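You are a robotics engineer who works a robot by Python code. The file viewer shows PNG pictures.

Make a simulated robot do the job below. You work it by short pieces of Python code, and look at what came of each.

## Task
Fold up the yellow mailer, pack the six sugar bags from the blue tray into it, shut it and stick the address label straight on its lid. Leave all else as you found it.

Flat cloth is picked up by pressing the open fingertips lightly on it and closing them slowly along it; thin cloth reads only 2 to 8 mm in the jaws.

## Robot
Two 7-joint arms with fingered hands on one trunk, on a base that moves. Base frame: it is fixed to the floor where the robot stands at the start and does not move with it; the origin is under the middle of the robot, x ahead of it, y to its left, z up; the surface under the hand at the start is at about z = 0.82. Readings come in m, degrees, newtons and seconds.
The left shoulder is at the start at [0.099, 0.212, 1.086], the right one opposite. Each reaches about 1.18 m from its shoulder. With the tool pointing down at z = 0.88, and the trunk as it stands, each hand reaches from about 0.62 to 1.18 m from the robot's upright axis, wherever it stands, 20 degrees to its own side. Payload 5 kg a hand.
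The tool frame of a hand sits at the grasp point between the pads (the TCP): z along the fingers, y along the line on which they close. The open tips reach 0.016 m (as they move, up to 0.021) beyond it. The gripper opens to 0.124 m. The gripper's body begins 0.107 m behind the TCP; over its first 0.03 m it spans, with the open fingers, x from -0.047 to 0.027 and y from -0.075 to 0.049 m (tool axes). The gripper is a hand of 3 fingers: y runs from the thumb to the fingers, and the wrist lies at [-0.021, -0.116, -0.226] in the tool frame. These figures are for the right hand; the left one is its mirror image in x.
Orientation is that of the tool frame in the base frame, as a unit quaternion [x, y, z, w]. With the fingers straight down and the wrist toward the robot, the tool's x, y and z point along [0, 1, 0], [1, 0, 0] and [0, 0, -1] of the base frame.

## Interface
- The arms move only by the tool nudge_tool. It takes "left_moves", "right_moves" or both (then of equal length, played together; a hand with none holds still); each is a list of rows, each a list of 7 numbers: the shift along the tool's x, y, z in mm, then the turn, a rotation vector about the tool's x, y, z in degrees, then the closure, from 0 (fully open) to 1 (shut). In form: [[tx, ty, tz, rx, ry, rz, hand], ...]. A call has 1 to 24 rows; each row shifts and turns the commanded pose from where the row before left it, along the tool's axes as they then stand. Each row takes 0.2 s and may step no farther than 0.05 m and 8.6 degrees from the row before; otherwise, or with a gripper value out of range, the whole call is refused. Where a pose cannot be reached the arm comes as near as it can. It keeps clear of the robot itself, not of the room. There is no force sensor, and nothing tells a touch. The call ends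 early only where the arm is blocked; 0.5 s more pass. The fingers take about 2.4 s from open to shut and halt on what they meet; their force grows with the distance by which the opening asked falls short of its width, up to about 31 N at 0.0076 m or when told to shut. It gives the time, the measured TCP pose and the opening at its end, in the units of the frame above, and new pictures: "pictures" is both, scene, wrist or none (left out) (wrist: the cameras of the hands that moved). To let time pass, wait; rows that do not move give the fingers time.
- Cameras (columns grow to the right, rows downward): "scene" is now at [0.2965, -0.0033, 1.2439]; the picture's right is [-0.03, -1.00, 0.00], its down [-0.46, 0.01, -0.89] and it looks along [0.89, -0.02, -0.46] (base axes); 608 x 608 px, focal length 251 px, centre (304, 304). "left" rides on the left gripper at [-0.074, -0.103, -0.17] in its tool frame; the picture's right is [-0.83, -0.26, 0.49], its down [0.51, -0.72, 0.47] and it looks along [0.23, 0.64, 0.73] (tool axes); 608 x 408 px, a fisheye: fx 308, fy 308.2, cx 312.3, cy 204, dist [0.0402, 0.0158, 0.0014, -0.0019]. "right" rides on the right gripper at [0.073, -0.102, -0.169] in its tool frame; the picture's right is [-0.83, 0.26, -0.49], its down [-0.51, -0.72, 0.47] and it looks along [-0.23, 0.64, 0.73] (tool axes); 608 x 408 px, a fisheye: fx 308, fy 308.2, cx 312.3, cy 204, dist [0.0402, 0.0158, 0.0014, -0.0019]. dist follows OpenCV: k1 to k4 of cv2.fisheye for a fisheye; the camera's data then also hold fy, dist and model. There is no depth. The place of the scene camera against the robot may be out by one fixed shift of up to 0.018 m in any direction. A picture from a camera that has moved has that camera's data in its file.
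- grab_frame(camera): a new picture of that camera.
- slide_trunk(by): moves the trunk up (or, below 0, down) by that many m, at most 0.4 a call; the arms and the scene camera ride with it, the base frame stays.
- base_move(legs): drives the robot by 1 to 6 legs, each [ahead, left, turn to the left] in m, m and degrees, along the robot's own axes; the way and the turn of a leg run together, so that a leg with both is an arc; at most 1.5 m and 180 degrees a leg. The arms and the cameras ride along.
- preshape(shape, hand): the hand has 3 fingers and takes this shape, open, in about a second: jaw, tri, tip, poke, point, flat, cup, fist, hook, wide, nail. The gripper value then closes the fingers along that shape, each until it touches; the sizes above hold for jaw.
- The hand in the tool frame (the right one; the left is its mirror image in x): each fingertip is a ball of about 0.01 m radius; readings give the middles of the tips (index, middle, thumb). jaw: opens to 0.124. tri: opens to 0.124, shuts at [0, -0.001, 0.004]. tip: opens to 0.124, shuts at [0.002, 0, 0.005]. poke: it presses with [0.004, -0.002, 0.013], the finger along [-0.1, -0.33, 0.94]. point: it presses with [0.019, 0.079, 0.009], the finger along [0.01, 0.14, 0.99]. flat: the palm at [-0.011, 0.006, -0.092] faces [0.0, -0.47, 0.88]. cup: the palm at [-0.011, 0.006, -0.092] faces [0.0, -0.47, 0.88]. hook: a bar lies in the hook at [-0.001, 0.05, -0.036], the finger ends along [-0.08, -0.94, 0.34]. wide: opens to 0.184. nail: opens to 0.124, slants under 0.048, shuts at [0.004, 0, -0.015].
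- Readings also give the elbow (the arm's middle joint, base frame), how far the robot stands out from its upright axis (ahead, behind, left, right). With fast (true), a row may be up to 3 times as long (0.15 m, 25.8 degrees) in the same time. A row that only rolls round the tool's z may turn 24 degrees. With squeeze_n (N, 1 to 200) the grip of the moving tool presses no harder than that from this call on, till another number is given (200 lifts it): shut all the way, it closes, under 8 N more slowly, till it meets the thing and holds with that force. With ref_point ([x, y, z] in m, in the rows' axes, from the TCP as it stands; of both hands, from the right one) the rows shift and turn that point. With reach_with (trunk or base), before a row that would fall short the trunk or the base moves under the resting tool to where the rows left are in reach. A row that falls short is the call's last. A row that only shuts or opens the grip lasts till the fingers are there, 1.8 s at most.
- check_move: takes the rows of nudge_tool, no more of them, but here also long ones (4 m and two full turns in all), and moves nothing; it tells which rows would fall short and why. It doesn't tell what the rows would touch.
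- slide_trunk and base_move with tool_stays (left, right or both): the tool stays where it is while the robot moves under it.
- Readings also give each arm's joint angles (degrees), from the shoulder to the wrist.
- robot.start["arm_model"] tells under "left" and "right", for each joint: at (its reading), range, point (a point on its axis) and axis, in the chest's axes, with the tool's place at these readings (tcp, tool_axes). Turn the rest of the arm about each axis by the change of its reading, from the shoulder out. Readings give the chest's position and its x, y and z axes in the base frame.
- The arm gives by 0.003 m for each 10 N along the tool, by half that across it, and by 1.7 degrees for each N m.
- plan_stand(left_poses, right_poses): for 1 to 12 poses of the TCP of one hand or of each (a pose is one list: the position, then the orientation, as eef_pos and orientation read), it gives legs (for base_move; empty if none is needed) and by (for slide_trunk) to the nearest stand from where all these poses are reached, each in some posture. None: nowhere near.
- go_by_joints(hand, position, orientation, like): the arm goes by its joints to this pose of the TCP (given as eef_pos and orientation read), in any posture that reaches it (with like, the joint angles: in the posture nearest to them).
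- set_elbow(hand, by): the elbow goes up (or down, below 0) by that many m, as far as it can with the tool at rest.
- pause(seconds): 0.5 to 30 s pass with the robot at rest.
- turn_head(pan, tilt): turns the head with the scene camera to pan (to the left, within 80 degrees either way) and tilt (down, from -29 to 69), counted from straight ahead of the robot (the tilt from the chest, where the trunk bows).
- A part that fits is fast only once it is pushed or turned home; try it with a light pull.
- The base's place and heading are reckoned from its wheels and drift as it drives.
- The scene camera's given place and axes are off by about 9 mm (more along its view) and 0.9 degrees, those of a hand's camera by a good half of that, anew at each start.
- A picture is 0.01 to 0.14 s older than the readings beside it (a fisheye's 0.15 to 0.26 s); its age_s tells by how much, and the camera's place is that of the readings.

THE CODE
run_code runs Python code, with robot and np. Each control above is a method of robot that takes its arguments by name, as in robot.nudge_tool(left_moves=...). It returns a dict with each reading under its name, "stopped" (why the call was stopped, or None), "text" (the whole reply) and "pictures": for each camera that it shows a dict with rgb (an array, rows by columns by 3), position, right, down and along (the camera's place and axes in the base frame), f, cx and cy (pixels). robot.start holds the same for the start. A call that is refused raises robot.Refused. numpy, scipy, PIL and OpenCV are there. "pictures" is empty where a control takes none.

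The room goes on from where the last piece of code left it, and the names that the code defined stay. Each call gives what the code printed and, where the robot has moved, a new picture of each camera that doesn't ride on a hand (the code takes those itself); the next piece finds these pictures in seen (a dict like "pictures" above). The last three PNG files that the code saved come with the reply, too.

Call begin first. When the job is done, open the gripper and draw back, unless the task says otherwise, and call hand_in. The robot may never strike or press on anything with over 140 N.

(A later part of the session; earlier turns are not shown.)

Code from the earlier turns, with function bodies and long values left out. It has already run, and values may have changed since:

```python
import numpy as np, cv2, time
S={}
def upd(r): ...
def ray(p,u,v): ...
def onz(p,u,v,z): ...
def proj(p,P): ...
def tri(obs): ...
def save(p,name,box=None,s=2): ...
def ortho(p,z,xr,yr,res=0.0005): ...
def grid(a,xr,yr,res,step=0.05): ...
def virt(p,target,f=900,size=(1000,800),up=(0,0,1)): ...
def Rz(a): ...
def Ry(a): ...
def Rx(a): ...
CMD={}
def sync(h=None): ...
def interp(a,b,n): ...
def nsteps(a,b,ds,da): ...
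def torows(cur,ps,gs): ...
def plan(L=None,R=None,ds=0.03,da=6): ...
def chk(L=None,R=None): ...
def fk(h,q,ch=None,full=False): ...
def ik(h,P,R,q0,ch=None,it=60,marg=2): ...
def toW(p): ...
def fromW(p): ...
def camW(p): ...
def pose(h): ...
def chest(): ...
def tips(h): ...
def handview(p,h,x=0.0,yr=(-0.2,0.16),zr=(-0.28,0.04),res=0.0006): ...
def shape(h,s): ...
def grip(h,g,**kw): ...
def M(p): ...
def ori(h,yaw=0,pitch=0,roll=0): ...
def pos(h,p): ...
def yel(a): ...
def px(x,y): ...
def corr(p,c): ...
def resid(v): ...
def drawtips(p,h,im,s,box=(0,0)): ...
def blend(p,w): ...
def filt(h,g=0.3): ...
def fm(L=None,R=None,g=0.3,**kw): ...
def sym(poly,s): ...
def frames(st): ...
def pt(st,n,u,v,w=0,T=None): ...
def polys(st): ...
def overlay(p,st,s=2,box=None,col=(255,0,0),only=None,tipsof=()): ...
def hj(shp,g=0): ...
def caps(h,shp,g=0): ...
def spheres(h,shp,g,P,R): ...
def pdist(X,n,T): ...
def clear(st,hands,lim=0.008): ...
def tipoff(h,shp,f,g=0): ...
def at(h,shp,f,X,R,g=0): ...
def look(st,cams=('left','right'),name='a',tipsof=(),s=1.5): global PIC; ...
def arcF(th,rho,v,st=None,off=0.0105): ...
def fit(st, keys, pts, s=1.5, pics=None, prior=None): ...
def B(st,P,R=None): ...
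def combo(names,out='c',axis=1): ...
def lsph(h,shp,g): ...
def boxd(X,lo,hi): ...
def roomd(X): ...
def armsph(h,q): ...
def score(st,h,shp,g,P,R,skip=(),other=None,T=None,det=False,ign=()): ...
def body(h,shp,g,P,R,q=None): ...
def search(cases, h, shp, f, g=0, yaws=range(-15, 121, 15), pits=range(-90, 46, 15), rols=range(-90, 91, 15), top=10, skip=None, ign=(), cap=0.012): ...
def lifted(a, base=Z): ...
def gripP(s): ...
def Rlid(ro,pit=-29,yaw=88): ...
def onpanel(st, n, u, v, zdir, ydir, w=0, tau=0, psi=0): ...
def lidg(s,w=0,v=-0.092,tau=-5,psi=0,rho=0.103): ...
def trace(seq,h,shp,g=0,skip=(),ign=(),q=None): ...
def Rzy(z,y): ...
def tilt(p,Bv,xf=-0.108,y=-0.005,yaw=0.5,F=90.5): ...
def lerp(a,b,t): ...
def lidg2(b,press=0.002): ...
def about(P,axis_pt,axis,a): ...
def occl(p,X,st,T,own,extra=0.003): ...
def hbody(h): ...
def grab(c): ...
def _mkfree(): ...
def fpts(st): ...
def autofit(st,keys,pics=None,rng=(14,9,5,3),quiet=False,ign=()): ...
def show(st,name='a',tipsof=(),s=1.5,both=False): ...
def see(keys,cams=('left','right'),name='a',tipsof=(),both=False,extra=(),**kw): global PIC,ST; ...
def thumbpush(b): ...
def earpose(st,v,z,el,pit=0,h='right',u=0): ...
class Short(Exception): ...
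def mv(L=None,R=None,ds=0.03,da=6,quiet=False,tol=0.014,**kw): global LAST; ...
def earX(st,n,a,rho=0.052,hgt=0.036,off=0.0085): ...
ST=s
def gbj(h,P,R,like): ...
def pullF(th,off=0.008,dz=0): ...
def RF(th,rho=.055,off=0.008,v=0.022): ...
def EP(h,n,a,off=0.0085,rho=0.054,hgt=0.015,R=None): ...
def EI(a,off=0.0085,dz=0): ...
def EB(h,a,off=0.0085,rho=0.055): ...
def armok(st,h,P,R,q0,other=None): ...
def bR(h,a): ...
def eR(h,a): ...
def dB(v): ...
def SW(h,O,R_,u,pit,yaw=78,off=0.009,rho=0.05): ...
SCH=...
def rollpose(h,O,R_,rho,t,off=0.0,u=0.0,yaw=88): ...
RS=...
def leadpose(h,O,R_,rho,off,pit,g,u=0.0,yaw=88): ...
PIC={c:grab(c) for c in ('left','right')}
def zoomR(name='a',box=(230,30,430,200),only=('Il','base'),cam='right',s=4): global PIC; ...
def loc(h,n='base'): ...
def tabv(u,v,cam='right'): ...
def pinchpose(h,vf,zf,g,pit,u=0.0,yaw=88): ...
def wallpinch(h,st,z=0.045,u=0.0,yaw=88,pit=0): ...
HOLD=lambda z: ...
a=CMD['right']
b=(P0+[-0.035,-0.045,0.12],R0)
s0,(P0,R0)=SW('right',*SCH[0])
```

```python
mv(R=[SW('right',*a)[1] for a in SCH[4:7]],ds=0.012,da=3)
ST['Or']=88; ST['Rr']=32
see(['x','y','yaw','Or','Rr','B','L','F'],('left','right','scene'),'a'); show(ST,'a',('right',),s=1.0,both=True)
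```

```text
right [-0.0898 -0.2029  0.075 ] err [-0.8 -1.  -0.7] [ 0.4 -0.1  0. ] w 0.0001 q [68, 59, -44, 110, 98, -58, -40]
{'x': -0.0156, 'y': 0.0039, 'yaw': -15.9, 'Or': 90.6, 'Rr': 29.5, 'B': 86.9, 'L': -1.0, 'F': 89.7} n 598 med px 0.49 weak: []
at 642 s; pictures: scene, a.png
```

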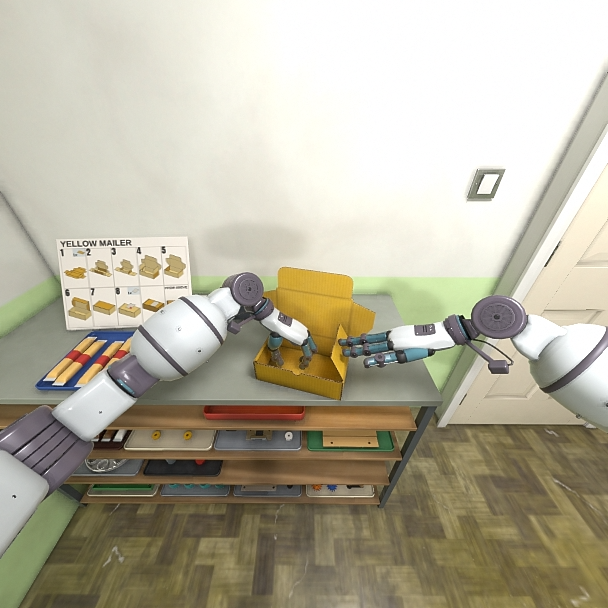

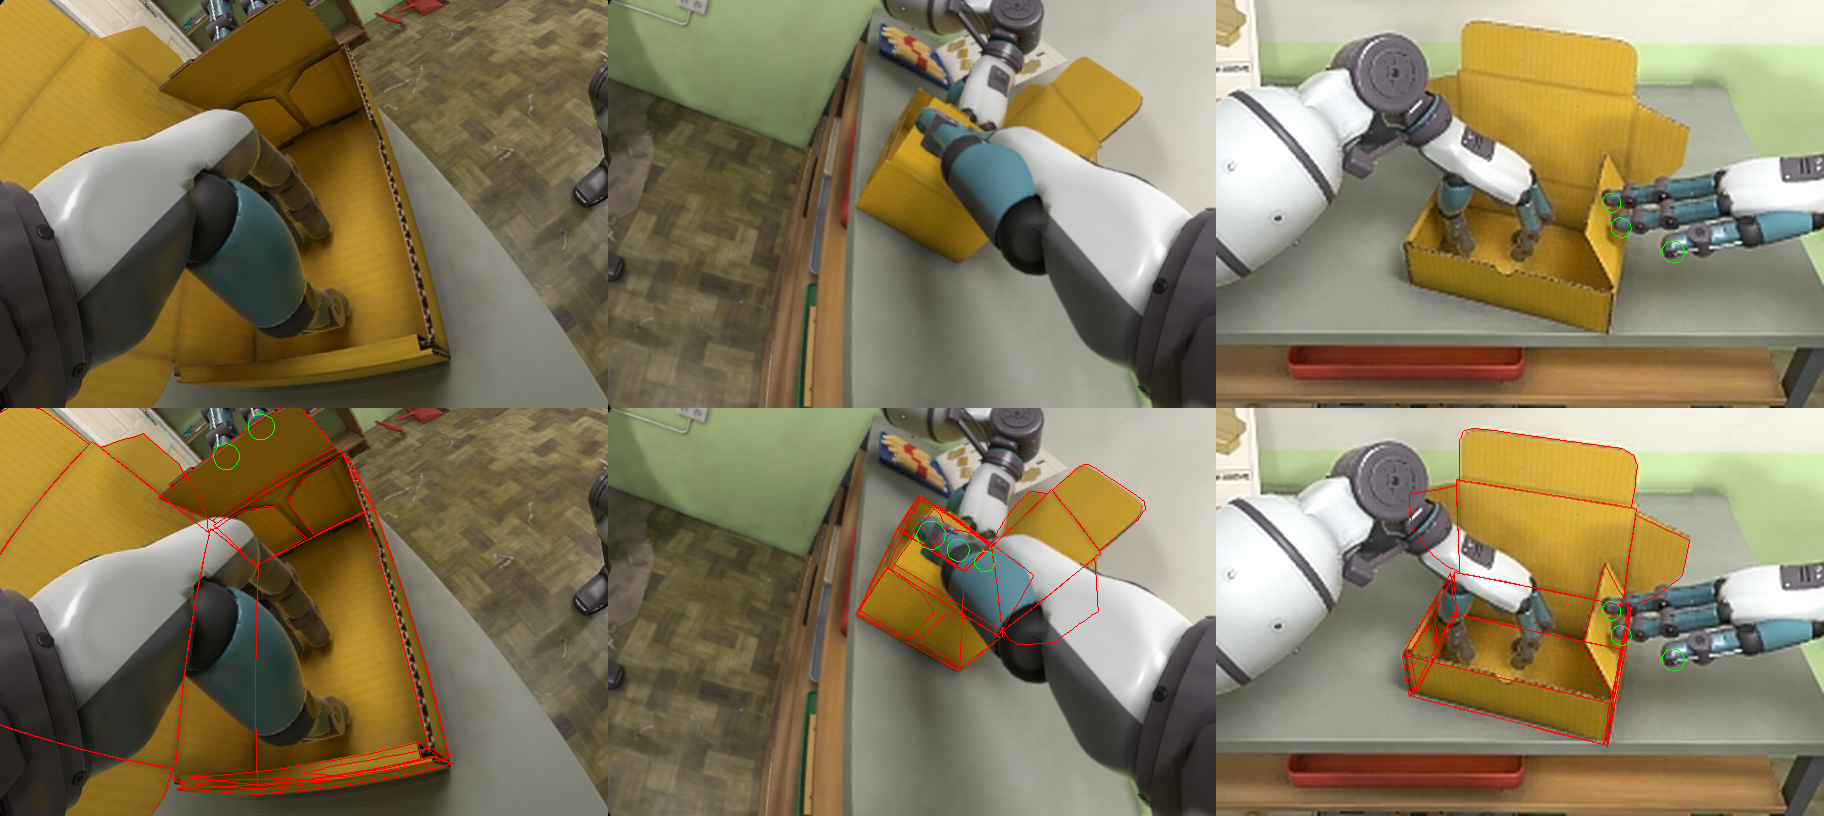

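```python
mv(R=[SW('right',*a)[1] for a in SCH[7:10]],ds=0.01,da=3)
ST['Or']=88; ST['Rr']=112
see(['x','y','yaw','Or','Rr','B','L','F'],('left','right','scene'),'a'); show(ST,'a',('right',),s=1.0,both=True)
```

```text
right [-0.0815 -0.179   0.0892] err [ 0.9 -1.5  0. ] [ 0.2 -0.4 -0. ] w 0.0001 q [87, 47, -59, 108, 78, -87, -18]
{'x': -0.016, 'y': 0.0035, 'yaw': -16.1, 'Or': 89.9, 'Rr': 109.3, 'B': 86.2, 'L': 0.0, 'F': 90.3} n 480 med px 0.50 weak: []
at 646 s; pictures: scene, a.png
```

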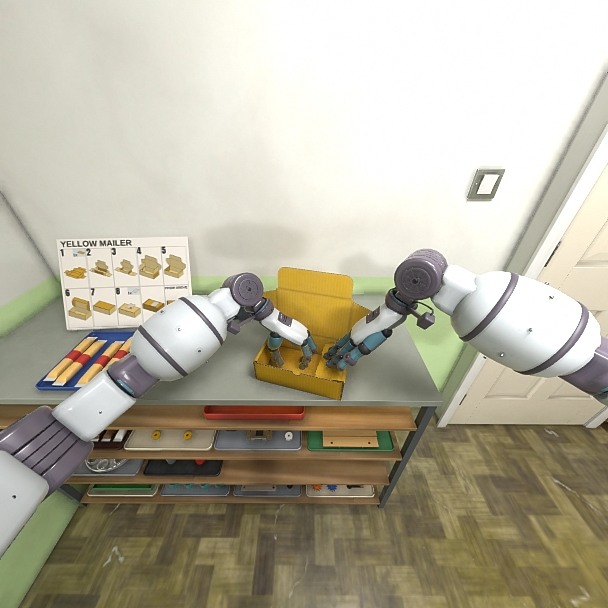

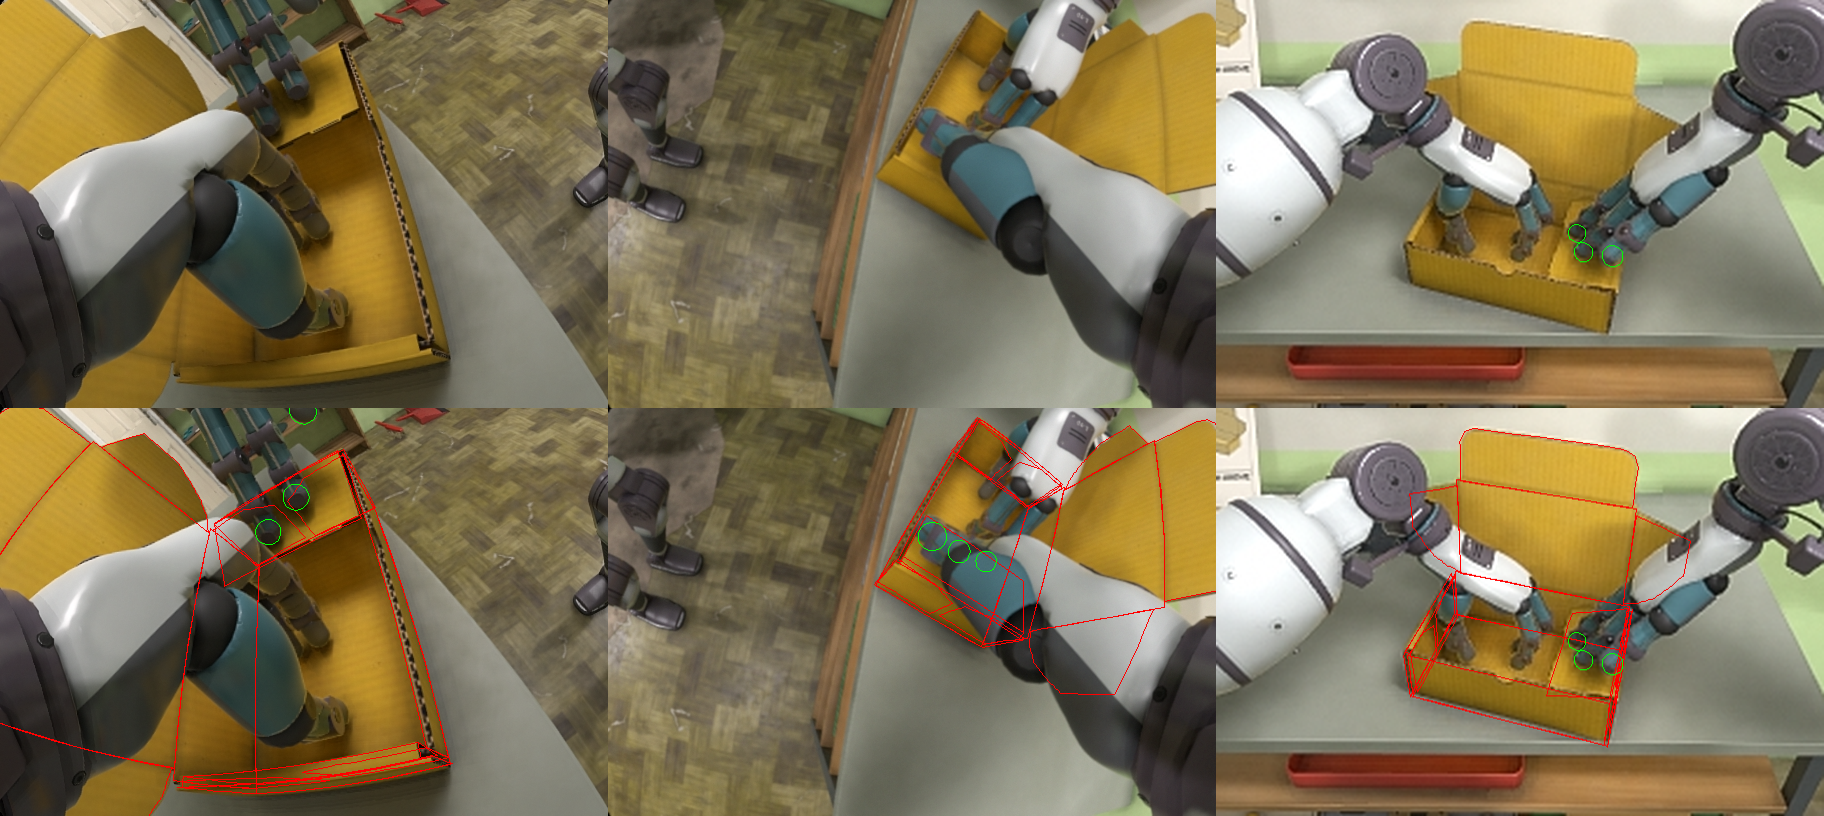

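```python
mv(R=[SW('right',86,128,0.005,28,88)[1]],ds=0.008,da=3)
back=[SW('right',88,112,0.005,20,88)[1],SW('right',84,92,0.005,12,88)[1],SW('right',74,78,0.005,8,88)[1],SW('right',66,72,0.005,5,88,0.016)[1]]
mv(R=back,ds=0.01,da=3)
P,R=CMD['right']
fm(R=[(P+dB([0,-0.03,0.05]),R)],ds=0.015)
ST['Or']=68; ST['Rr']=76
see(['x','y','yaw','Or','Rr','B','L','F'],('left','right','scene'),'a'); show(ST,'a',('right',),s=1.0,both=True)
```

```text
right [-0.0825 -0.1783  0.0956] err [1.2 0.8 1. ] [ 0.5 -0.3  0. ] w 0.0001 q [90, 44, -62, 107, 76, -94, -16]
right [-0.1002 -0.2293  0.1043] err [-1.4  1.4 -0.8] [-0.2 -0.2  0.1] w 0.0001 q [79, 58, -50, 112, 89, -74, -28]
right [-0.1094 -0.2595  0.1549] err [-2.3  0.  -0.2] [-0.2 -0.2  0.1] w 0.0001 q [81, 62, -47, 113, 94, -77, -29]
{'x': -0.0151, 'y': 0.004, 'yaw': -15.9, 'Or': 65.8, 'Rr': 76.3, 'B': 86.7, 'L': -0.1, 'F': 89.5} n 639 med px 0.51 weak: []
at 652 s; pictures: scene, a.png
```

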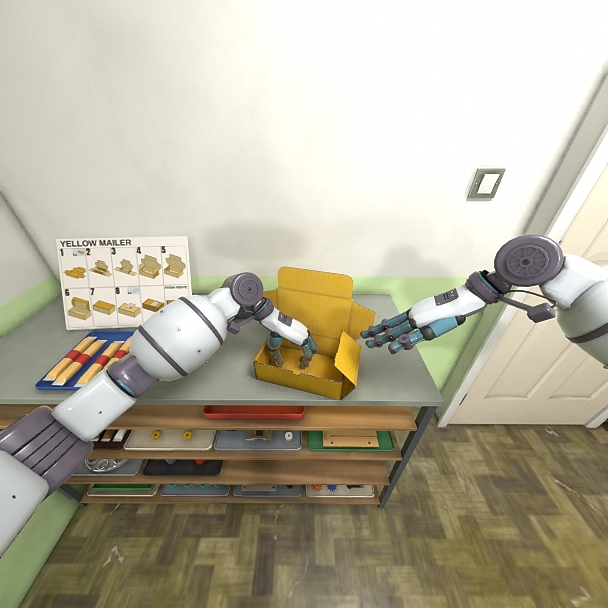

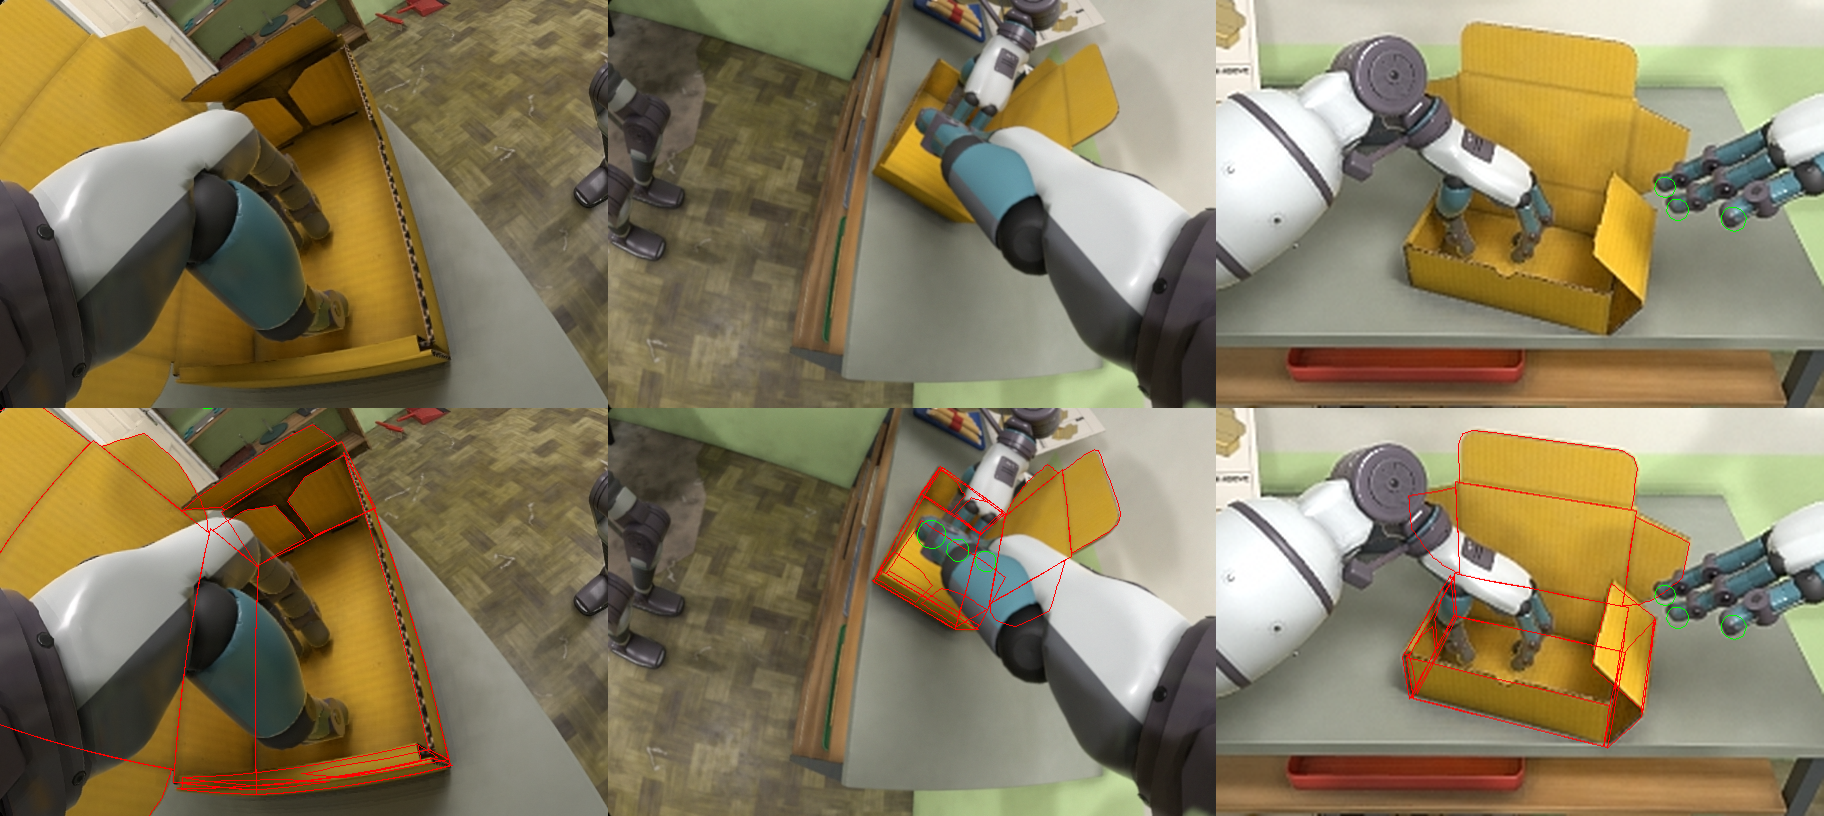

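```python
grip('right',0); shape('right','jaw'); grip('right',0.52,squeeze_n=30)
oth=body('left','jaw',0.66,*HOLD(0.016))
LDr=[(66,76,0.045,0.03,-34,0.52),(66,76,0.045,0.002,-34,0.52),(79,84,0.045,0,-32,0.55)]
items=[leadpose('right',*a) for a in LDr]+[rollpose('right',*a)[:3] for a in RS[3:8]]
q=S['right_joint angles']
for e in interp(CMD['right'],items[0][1],4):
    print(clear(ST,{'right':('jaw',0.52,*e)},0.02))
for s,e,g in items:
    q,er,d=armok(s,'right',*e,q,oth)
    print(s['Or'],s['Rr'],'g %.2f'%g,clear(s,{'right':('jaw',g,*e)}),'arm %.0f'%(d*1000),er<1e-3,q.round(0))
```

```text
[]
[]
[]
[]
66 76 g 0.52 [] arm 177 True [ 60.  55. -36. 107. 115. -47. -56.]
66 76 g 0.52 ['r.i3-Ir 1'] arm 155 True [ 60.  53. -38. 106. 114. -46. -57.]
79 84 g 0.55 ['r.i3-Ir -1'] arm 138 True [ 63.  51. -42. 106. 108. -45. -52.]
90 95 g 0.63 ['r.t3-Fer 1', 'r.t3-Ber 5', 'r.t3-Or -1', 'r.m3-Ir -2'] arm 107 True [ 68.  49. -47. 105. 101. -46. -45.]
90 112 g 0.66 ['r.t3-Fer 1', 'r.t3-Ber 4', 'r.t3-Or -2', 'r.m3-Ir -2'] arm 92 True [ 75.  48. -53. 106.  92. -52. -34.]
90 128 g 0.70 ['r.t3-Fer 1', 'r.t3-Ber 4', 'r.t3-Or -2', 'r.m3-Ir -2'] arm 81 True [ 80.  46. -58. 105.  86. -58. -27.]
90 143 g 0.75 ['r.t3-Fer 1', 'r.t3-Ber 4', 'r.t3-Or -2', 'r.m3-Ir -3'] arm 74 True [ 83.  45. -60. 104.  83. -63. -24.]
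90 156 g 0.81 ['r.t3-Fer 1', 'r.t3-Ber 3', 'r.t3-Or -2', 'r.m3-Ir -3'] arm 70 True [ 83.  45. -61. 104.  82. -64. -24.]
at 655 s; pictures: scene
```

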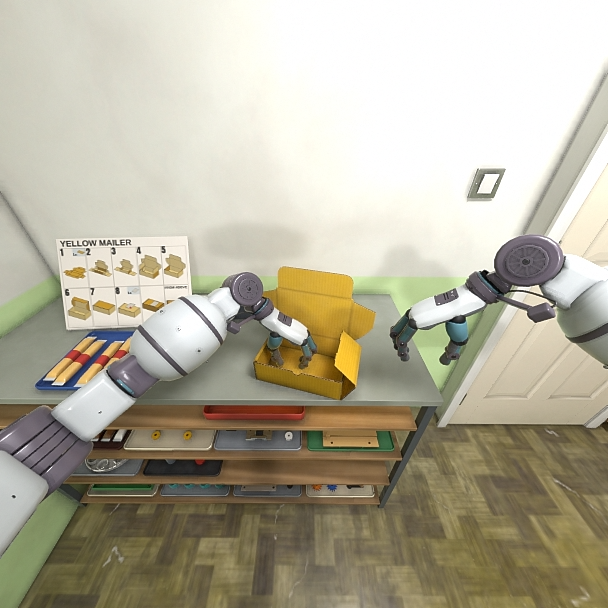

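```python
fm(R=[items[0][1]],ds=0.02)
fm(R=[items[1][1]],ds=0.008)
for s,e,g in items[2:6]:
    mv(R=[e+(g,)],ds=0.006,da=2.5)
ST['Or']=90; ST['Rr']=128
see(['x','y','yaw','Or','Rr'],('left','right','scene'),'a'); show(ST,'a',('right',),s=1.0,both=True)
print(loc('right'))
```

```text
right [-0.0605 -0.1586  0.1124] err [ 1.8 -1.5 -0.5] [ 0.  -0.2 -0.4] w 0.0589 q [59, 55, -35, 107, 115, -47, -56]
right [-0.0572 -0.1404  0.0927] err [0.4 0.2 1.9] [-0.   0.2  0.2] w 0.0589 q [59, 52, -36, 106, 113, -47, -56]
right [-0.0493 -0.1105  0.0827] err [0.  1.3 0. ] [ 0.1 -0.   0.2] w 0.056 q [63, 50, -41, 106, 108, -46, -52]
right [-0.0413 -0.0919  0.0727] err [ 0.5 -2.1  0.9] [ 0.5 -0.   0.3] w 0.0465 q [67, 48, -45, 105, 101, -47, -45]
right [-0.0414 -0.0896  0.0647] err [ 0.2 -0.5  0.9] [ 0.1 -0.   0.1] w 0.0392 q [73, 47, -50, 105, 91, -53, -35]
right [-0.0416 -0.0901  0.0559] err [ 0.2 -0.5  0.3] [-0.2 -0.2  0.2] w 0.0383 q [79, 46, -55, 105, 85, -60, -28]
{'x': -0.0142, 'y': 0.0043, 'yaw': -15.7, 'Or': 92.7, 'Rr': 134.1} n 463 med px 0.51 weak: []
[[-0.0079 -0.0724  0.0542]
 [ 0.0167 -0.0695  0.0554]
 [-0.0018 -0.1269  0.0486]]
at 664 s; pictures: scene, a.png
```

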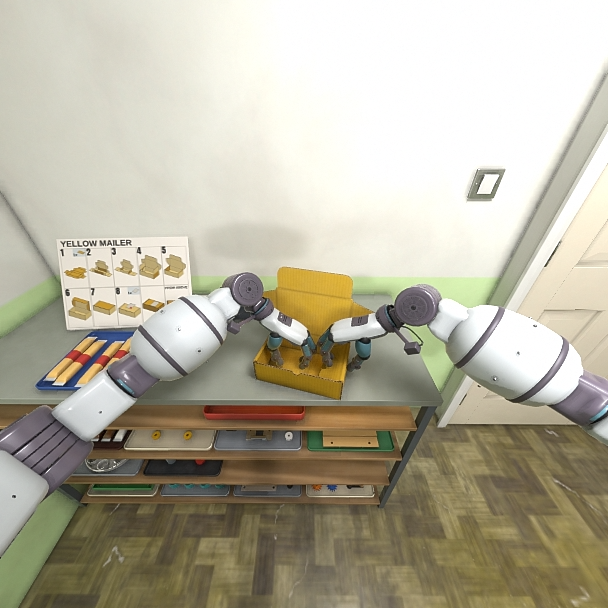

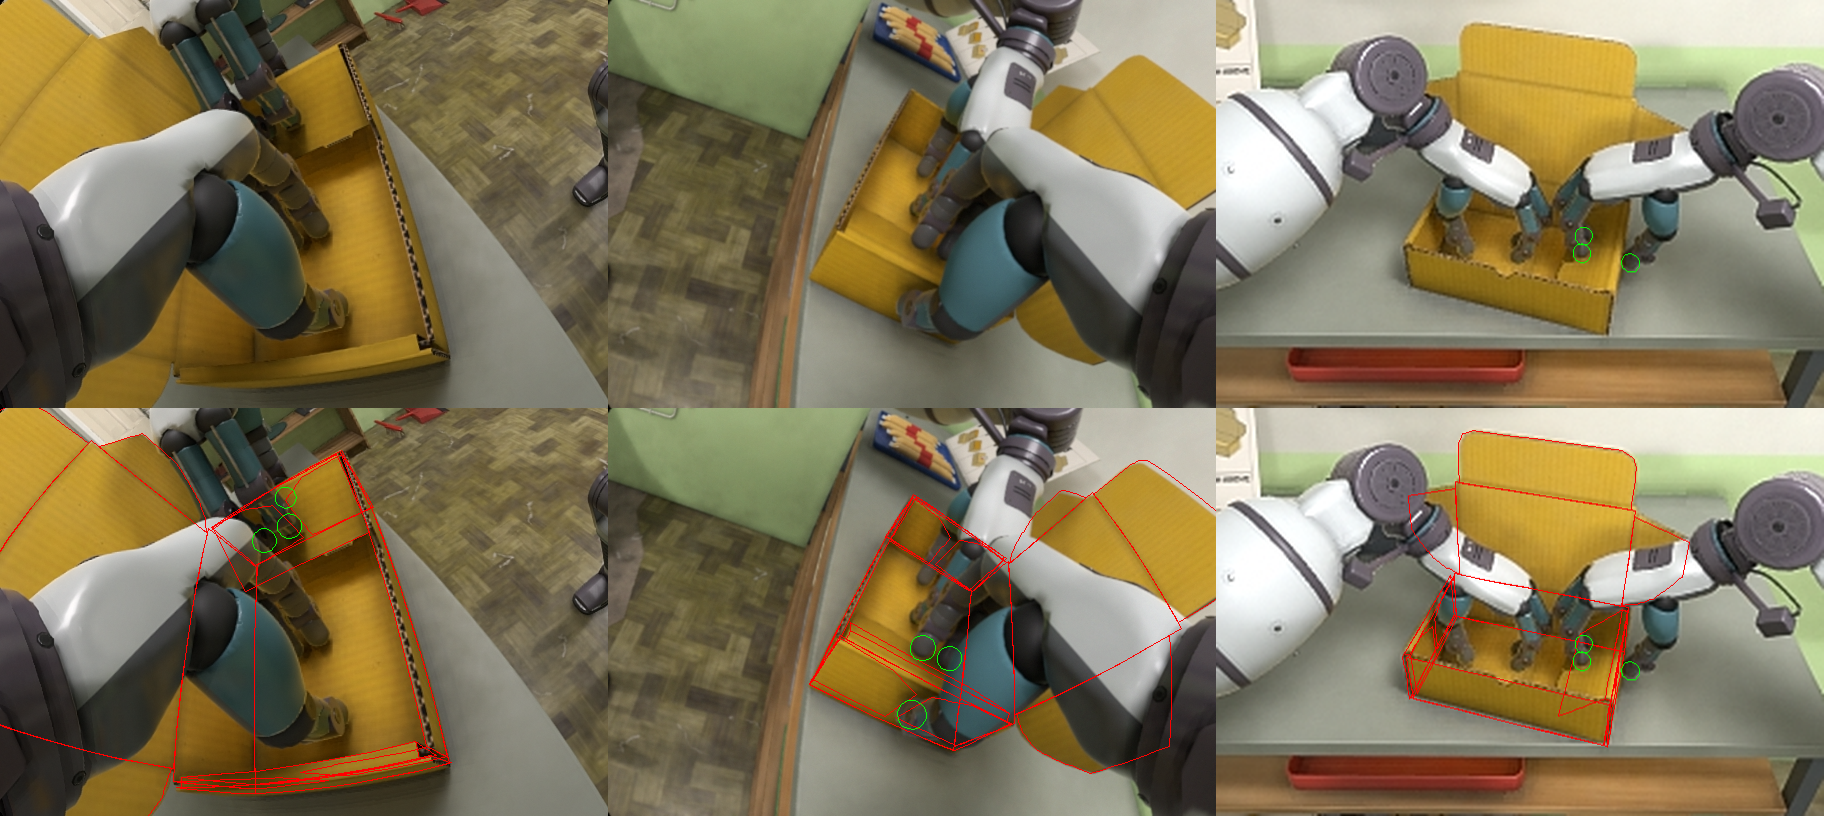

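```python
for s,e,g in items[6:8]:
    mv(R=[e+(g,)],ds=0.005,da=2.5)
ST['Or']=90; ST['Rr']=157
see(['Or','Rr'],('left','right','scene'),'a'); show(ST,'a',('right',),s=1.0,both=True)
print(loc('right'))
for a in ((0.079,0.036,0.74,3),(0.079,0.019,0.74,5),(0.088,0.019,0.85,4),(0.099,0.0195,0.95,3)):
    print(a,clear(dict(ST,Rr=160),{'right':('jaw',a[2],*pinchpose('right',*a)),'left':('jaw',0.66,*pose('left'))}))
```

```text
right [-0.0418 -0.0917  0.0492] err [0.7 0.6 1.6] [0.2 0.1 0.1] w 0.0347 q [81, 44, -58, 104, 82, -64, -25]
right [-0.0434 -0.0967  0.0423] err [ 0.1 -0.8  1.6] [0.4 0.  0.2] w 0.0276 q [81, 44, -58, 104, 81, -65, -24]
{'Or': 92.7, 'Rr': 143.5} n 476 med px 0.50 weak: ['Rr']
[[-0.0073 -0.086   0.0368]
 [ 0.0156 -0.0845  0.0383]
 [-0.0019 -0.125   0.0392]]
(0.079, 0.036, 0.74, 3) ['r.t3-Fer 7', 'r.t3-Or 6', 'r.m3-Ir 2', 'l.i3-base 1', 'l.t1-Sl 6', 'l.t1-Il 6', 'l.i3-table 3', 'HANDS m1-m1 22']
(0.079, 0.019, 0.74, 5) ['r.i3-base 8', 'r.t3-Fer 6', 'r.t3-Or 5', 'r.m3-Ir -3', 'l.i3-base 1', 'l.t1-Sl 6', 'l.t1-Il 6', 'l.i3-table 3', 'HANDS m1-m1 17']
(0.088, 0.019, 0.85, 4) ['r.i3-base 8', 'r.t3-Fer 2', 'r.t3-Ber 4', 'r.t3-Or -0', 'r.i3-Ir -10', 'l.i3-base 1', 'l.t1-Sl 6', 'l.t1-Il 6', 'l.i3-table 3', 'HANDS m1-m1 25']
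(0.099, 0.0195, 0.95, 3) ['r.t3-Fer 0', 'r.m3-Ber -0', 'r.t3-Or -2', 'r.i2-Ir -10', 'l.i3-base 1', 'l.t1-Sl 6', 'l.t1-Il 6', 'l.i3-table 3']
at 666 s; pictures: scene, a.png
```

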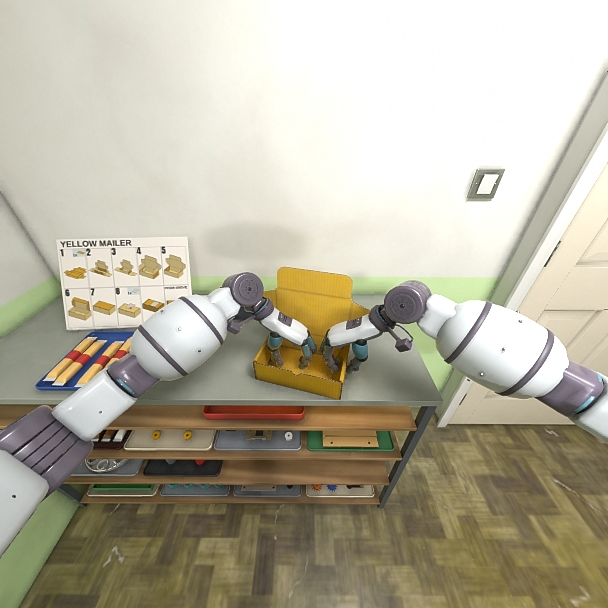

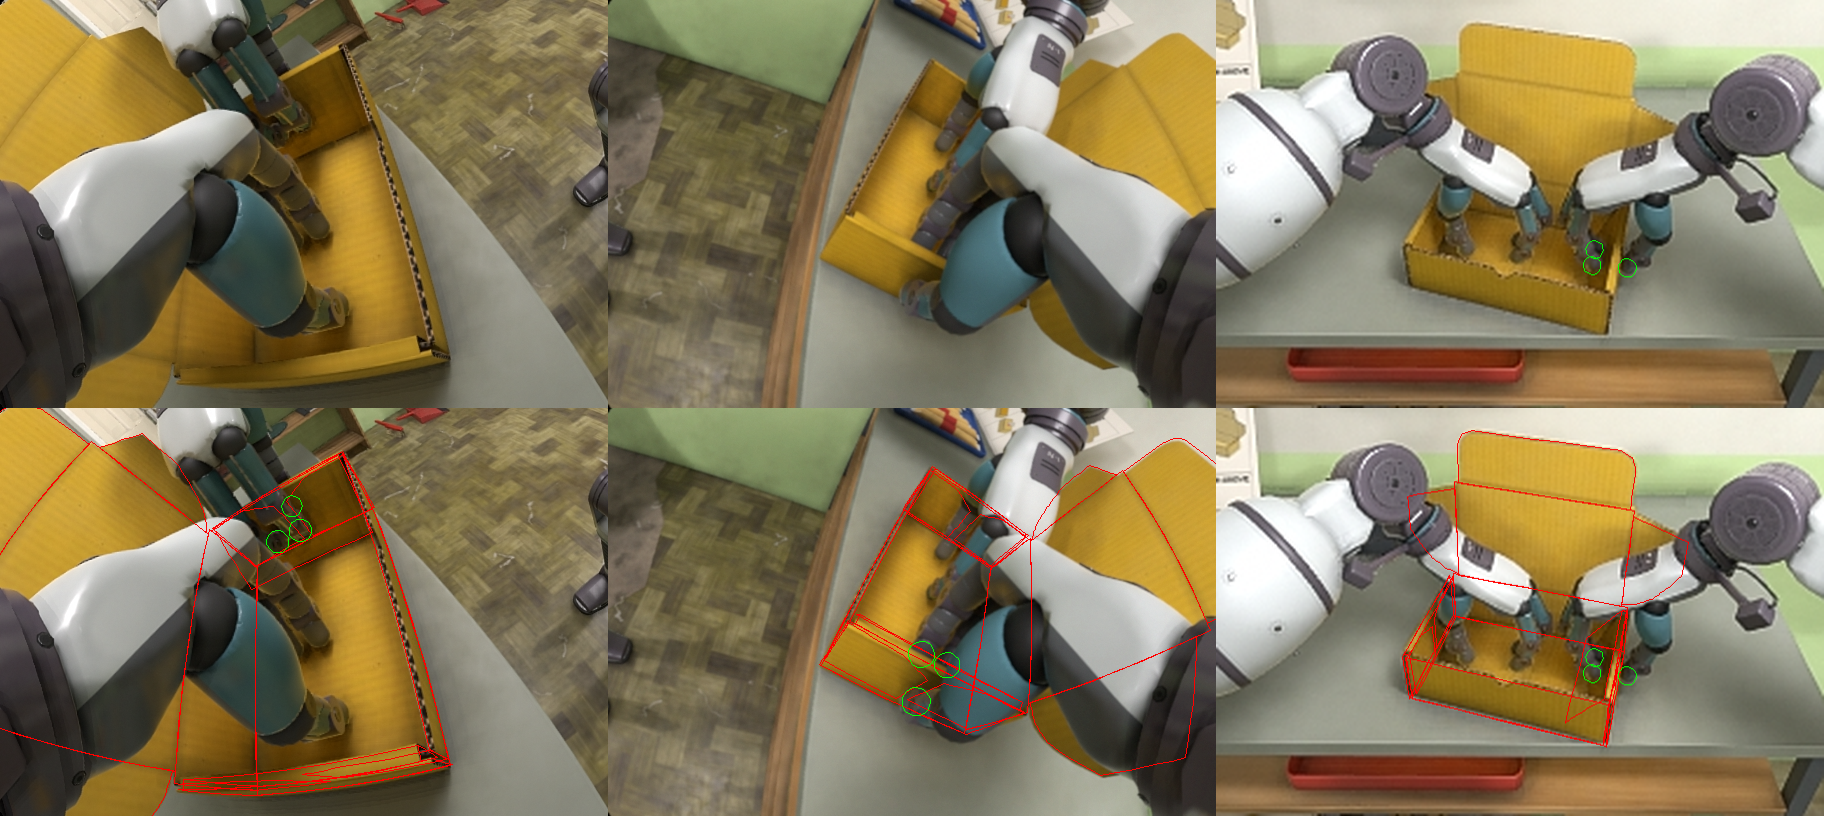

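```python
mv(R=[pinchpose('right',0.079,0.036,0.74,3)+(0.74,)],ds=0.004)
mv(R=[pinchpose('right',0.079,0.019,0.74,5)+(0.74,)],ds=0.004)
print(loc('right'))
zoomR('a',box=(240,20,420,170),only=('Ir','base'),cam='left',s=4)
mv(R=[pinchpose('right',0.088,0.019,0.85,4)+(0.85,)],ds=0.002)
print(loc('right'))
mv(R=[pinchpose('right',0.099,0.0195,0.95,3)+(1,)],ds=0.002,squeeze_n=30)
grip('right',1)
print(loc('right'),S['right_width'])
ST['Or']=90; ST['Rr']=180
zoomR('b',box=(240,20,420,170),only=('Ir','base'),cam='left',s=4)
combo('ab',axis=0)
```

```text
right [-0.0435 -0.0967  0.0427] err [-0.  -0.2  0.3] [ 0.3 -0.4 -0.3] w 0.0296 q [83, 44, -60, 104, 79, -68, -23]
right [-0.0426 -0.0955  0.0286] err [0.8 0.8 2.3] [ 0.2 -0.3  0.1] w 0.0332 q [83, 42, -61, 103, 78, -69, -23]
[[-0.0081 -0.0823  0.0223]
 [ 0.0173 -0.0811  0.0228]
 [-0.002  -0.1266  0.0278]]
right [-0.0443 -0.101   0.0276] err [-0.5 -2.4  2.3] [-0.  -0.1 -0.3] w 0.0219 q [82, 43, -60, 103, 78, -68, -23]
[[-0.0081 -0.0963  0.0228]
 [ 0.0155 -0.0955  0.0233]
 [-0.0015 -0.124   0.0268]]
right [-0.0454 -0.1022  0.0273] err [-0.4  1.3  2.1] [0.4 0.  0.3] w 0.0134 q [81, 44, -60, 103, 80, -67, -24]
[[-0.0091 -0.0977  0.0227]
 [ 0.0156 -0.0978  0.0221]
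 [-0.0021 -0.1218  0.0254]] 0.0134
at 671 s; pictures: scene, c.png
```

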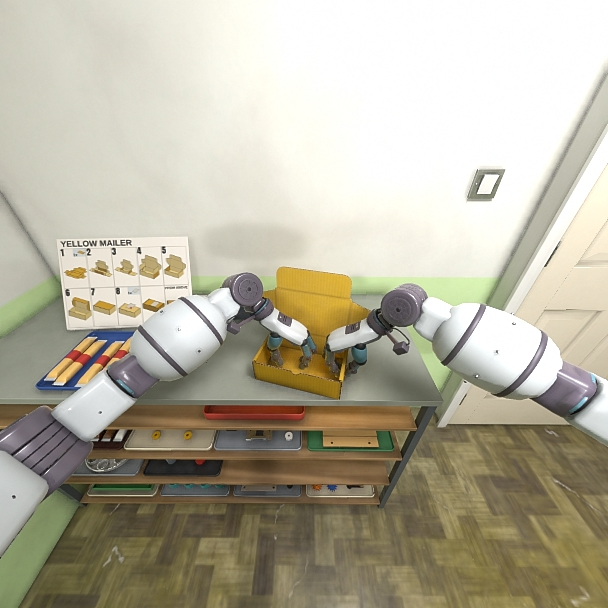

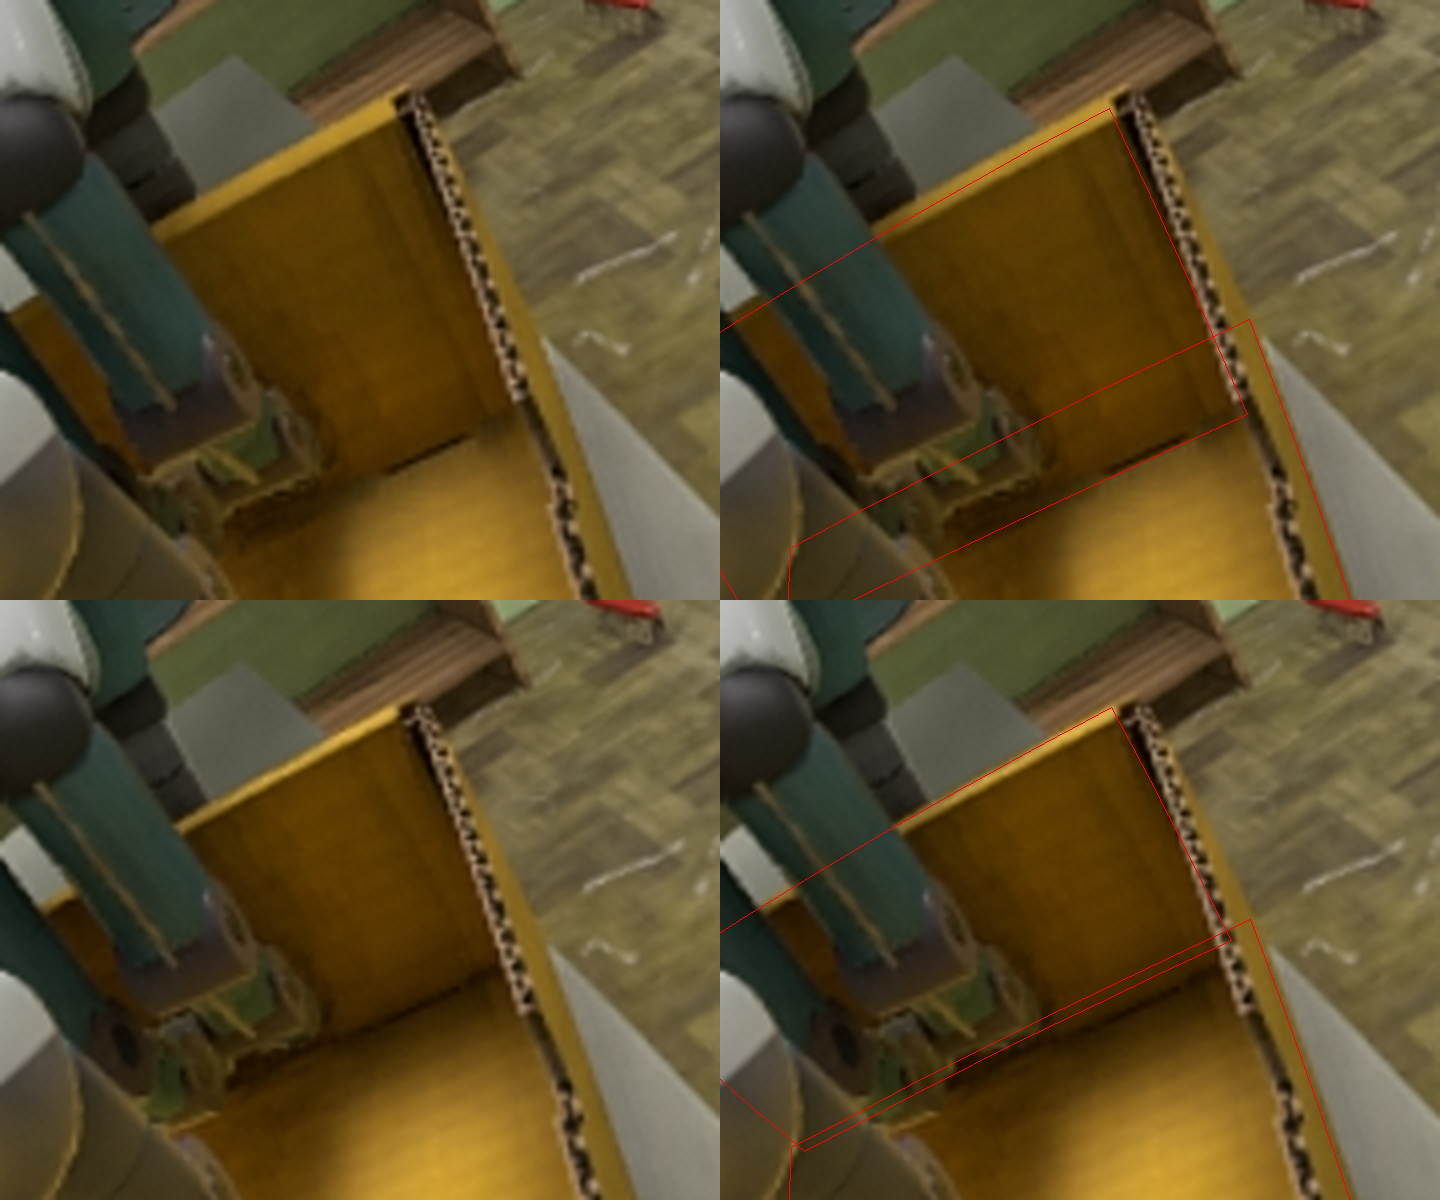

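```python
mv(R=[pinchpose('right',0.086,0.0195,0.75,3)+(0.75,)],ds=0.002)
grip('right',0.74)
P,R=CMD['right']
fm(R=[(P+[0,0,0.1],R)],ds=0.012)
fm(R=[(P+dB([-0.02,-0.07,0.11]),R)],ds=0.02)
see(['x','y','yaw','F','B','L'],('left','right'),'a',extra=('scene',),both=False)
zoomR('b',box=(240,20,420,170),only=('Ir','base'),cam='left',s=5)
```

```text
right [-0.0456 -0.1019  0.0268] err [-0.5  0.7  1. ] [0.3 0.1 0.3] w 0.0194 q [81, 44, -60, 103, 80, -67, -24]
right [-0.0455 -0.1035  0.1253] err [-0.3 -0.8 -0.5] [0.4 0.  0.2] w 0.0324 q [88, 44, -57, 106, 84, -74, -20]
right [-0.0823 -0.1644  0.1365] err [1.1 0.2 0.7] [ 0.5 -0.1  0.2] w 0.0324 q [86, 53, -55, 112, 89, -73, -22]
{'x': -0.0131, 'y': 0.0072, 'yaw': -15.5, 'F': 88.5, 'B': 86.5, 'L': 0.1} n 531 med px 0.50 weak: []
at 677 s; pictures: scene, a.png, b.png
```

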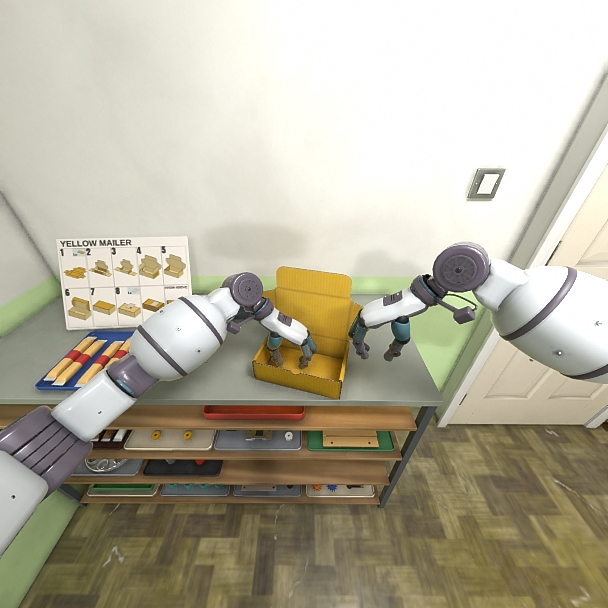

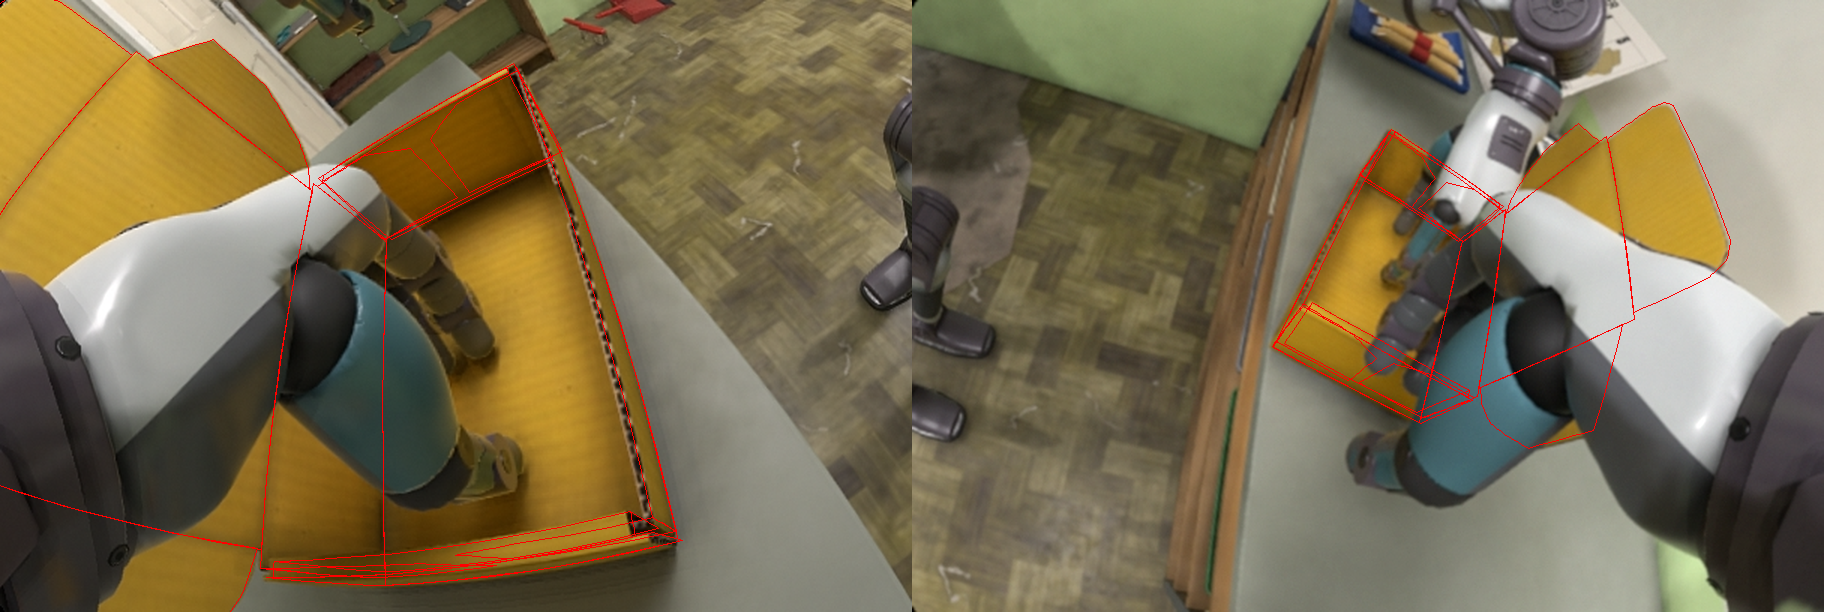

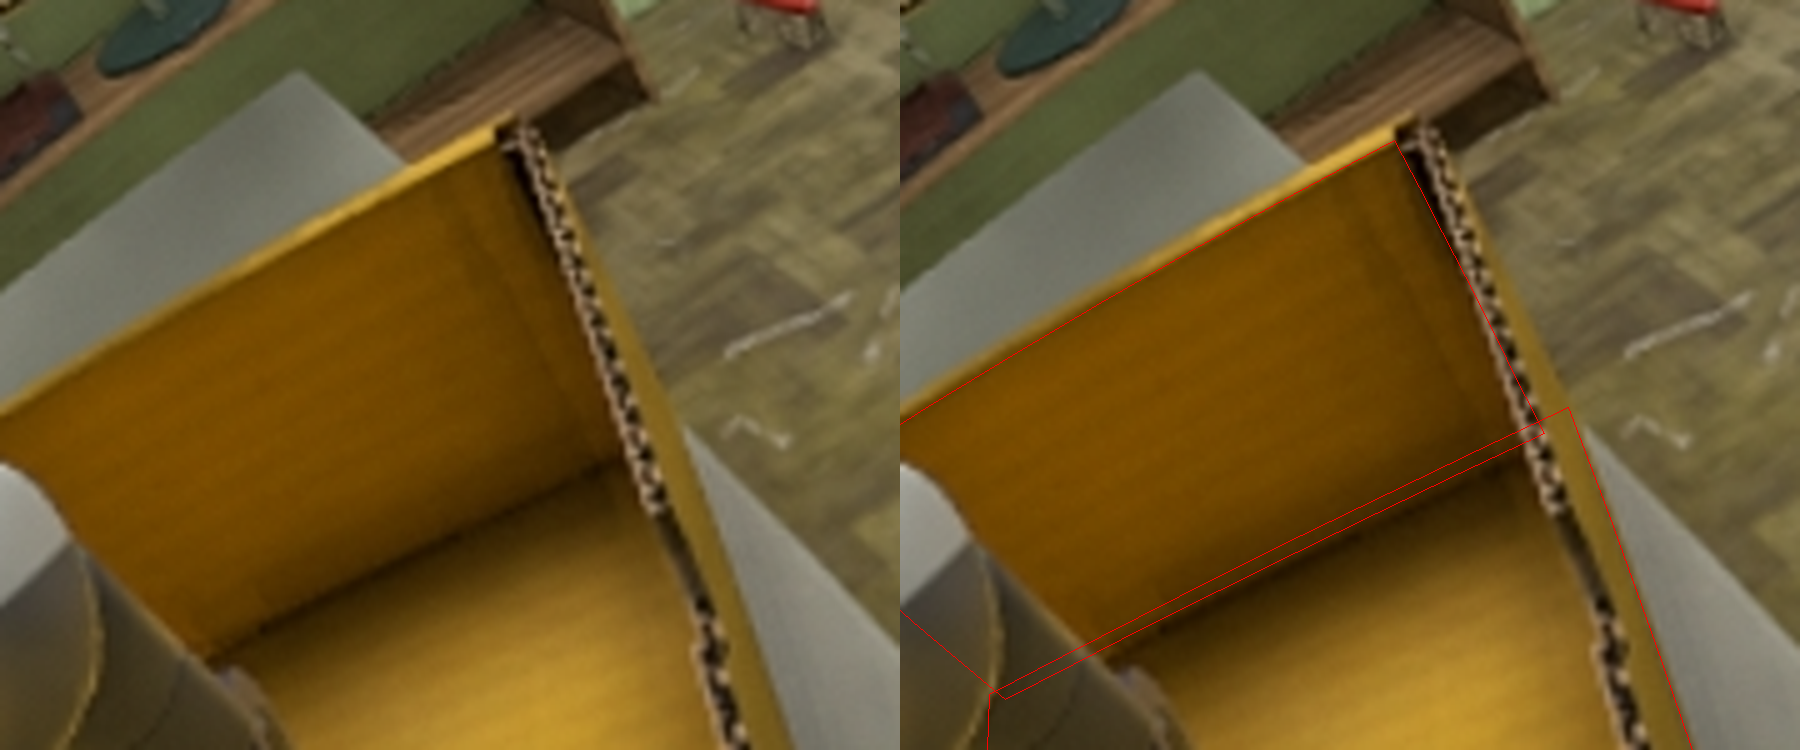

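```python
def tobox(X): return Rz(-ST['yaw']).apply(np.array(X)-[ST['x'],ST['y'],0])
p=PIC['left']
for u,v in ((260,630),(420,552),(590,470)):
    print(tobox(onz(p,240+u/5-0.5,20+v/5-0.5,0.002)))
P,R=CMD['left']
mv(L=[(P+[0,0,0.012],R)],ds=0.004)
fm(L=[(P+[0,0,0.11],R)],ds=0.015)
fm(R=[(np.array([-0.08,-0.27,0.15]),ori('right',70,0))],ds=0.02)
Pv,Rv=B(ST,[0.02,-0.125,0.10],ori('left',80,0))
print(clear(ST,{'left':('jaw',0.66,Pv,Rv),'right':('jaw',0.74,*CMD['right'])},0.03))
chk(L=[(Pv,Rv)])
```

```text
[ 0.0241 -0.1075  0.002 ]
[-0.0137 -0.1072  0.002 ]
[-0.0511 -0.1074  0.002 ]
left [-0.0018  0.0413  0.024 ] err [0.1 0.4 1.5] [ 0.  -0.1  0. ] w 0.0424 q [78, 30, -48, 89, 84, -81, -50]
left [-0.0023  0.0419  0.121 ] err [-0.4  1.   0.5] [0.1 0.  0. ] w 0.0423 q [84, 31, -46, 92, 87, -86, -44]
right [-0.0795 -0.2697  0.1508] err [0.5 0.3 0.8] [-0.2  0.4  0.1] w 0.0324 q [82, 62, -49, 109, 97, -72, -33]
['l.palm-L 28', 'l.wrist-T 17', 'l.t3-Ber 25', 'l.t3-Or 21', 'l.t3-Sr 17', 'l.t3-Ir 17', 'l.m2-Wr 22']
every row is in reach
left fingertips at the last pose, as now bent (base frame): [[0.788, -0.194, 0.919], [0.813, -0.193, 0.919], [0.794, -0.131, 0.921]]
at 682 s; pictures: scene
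```

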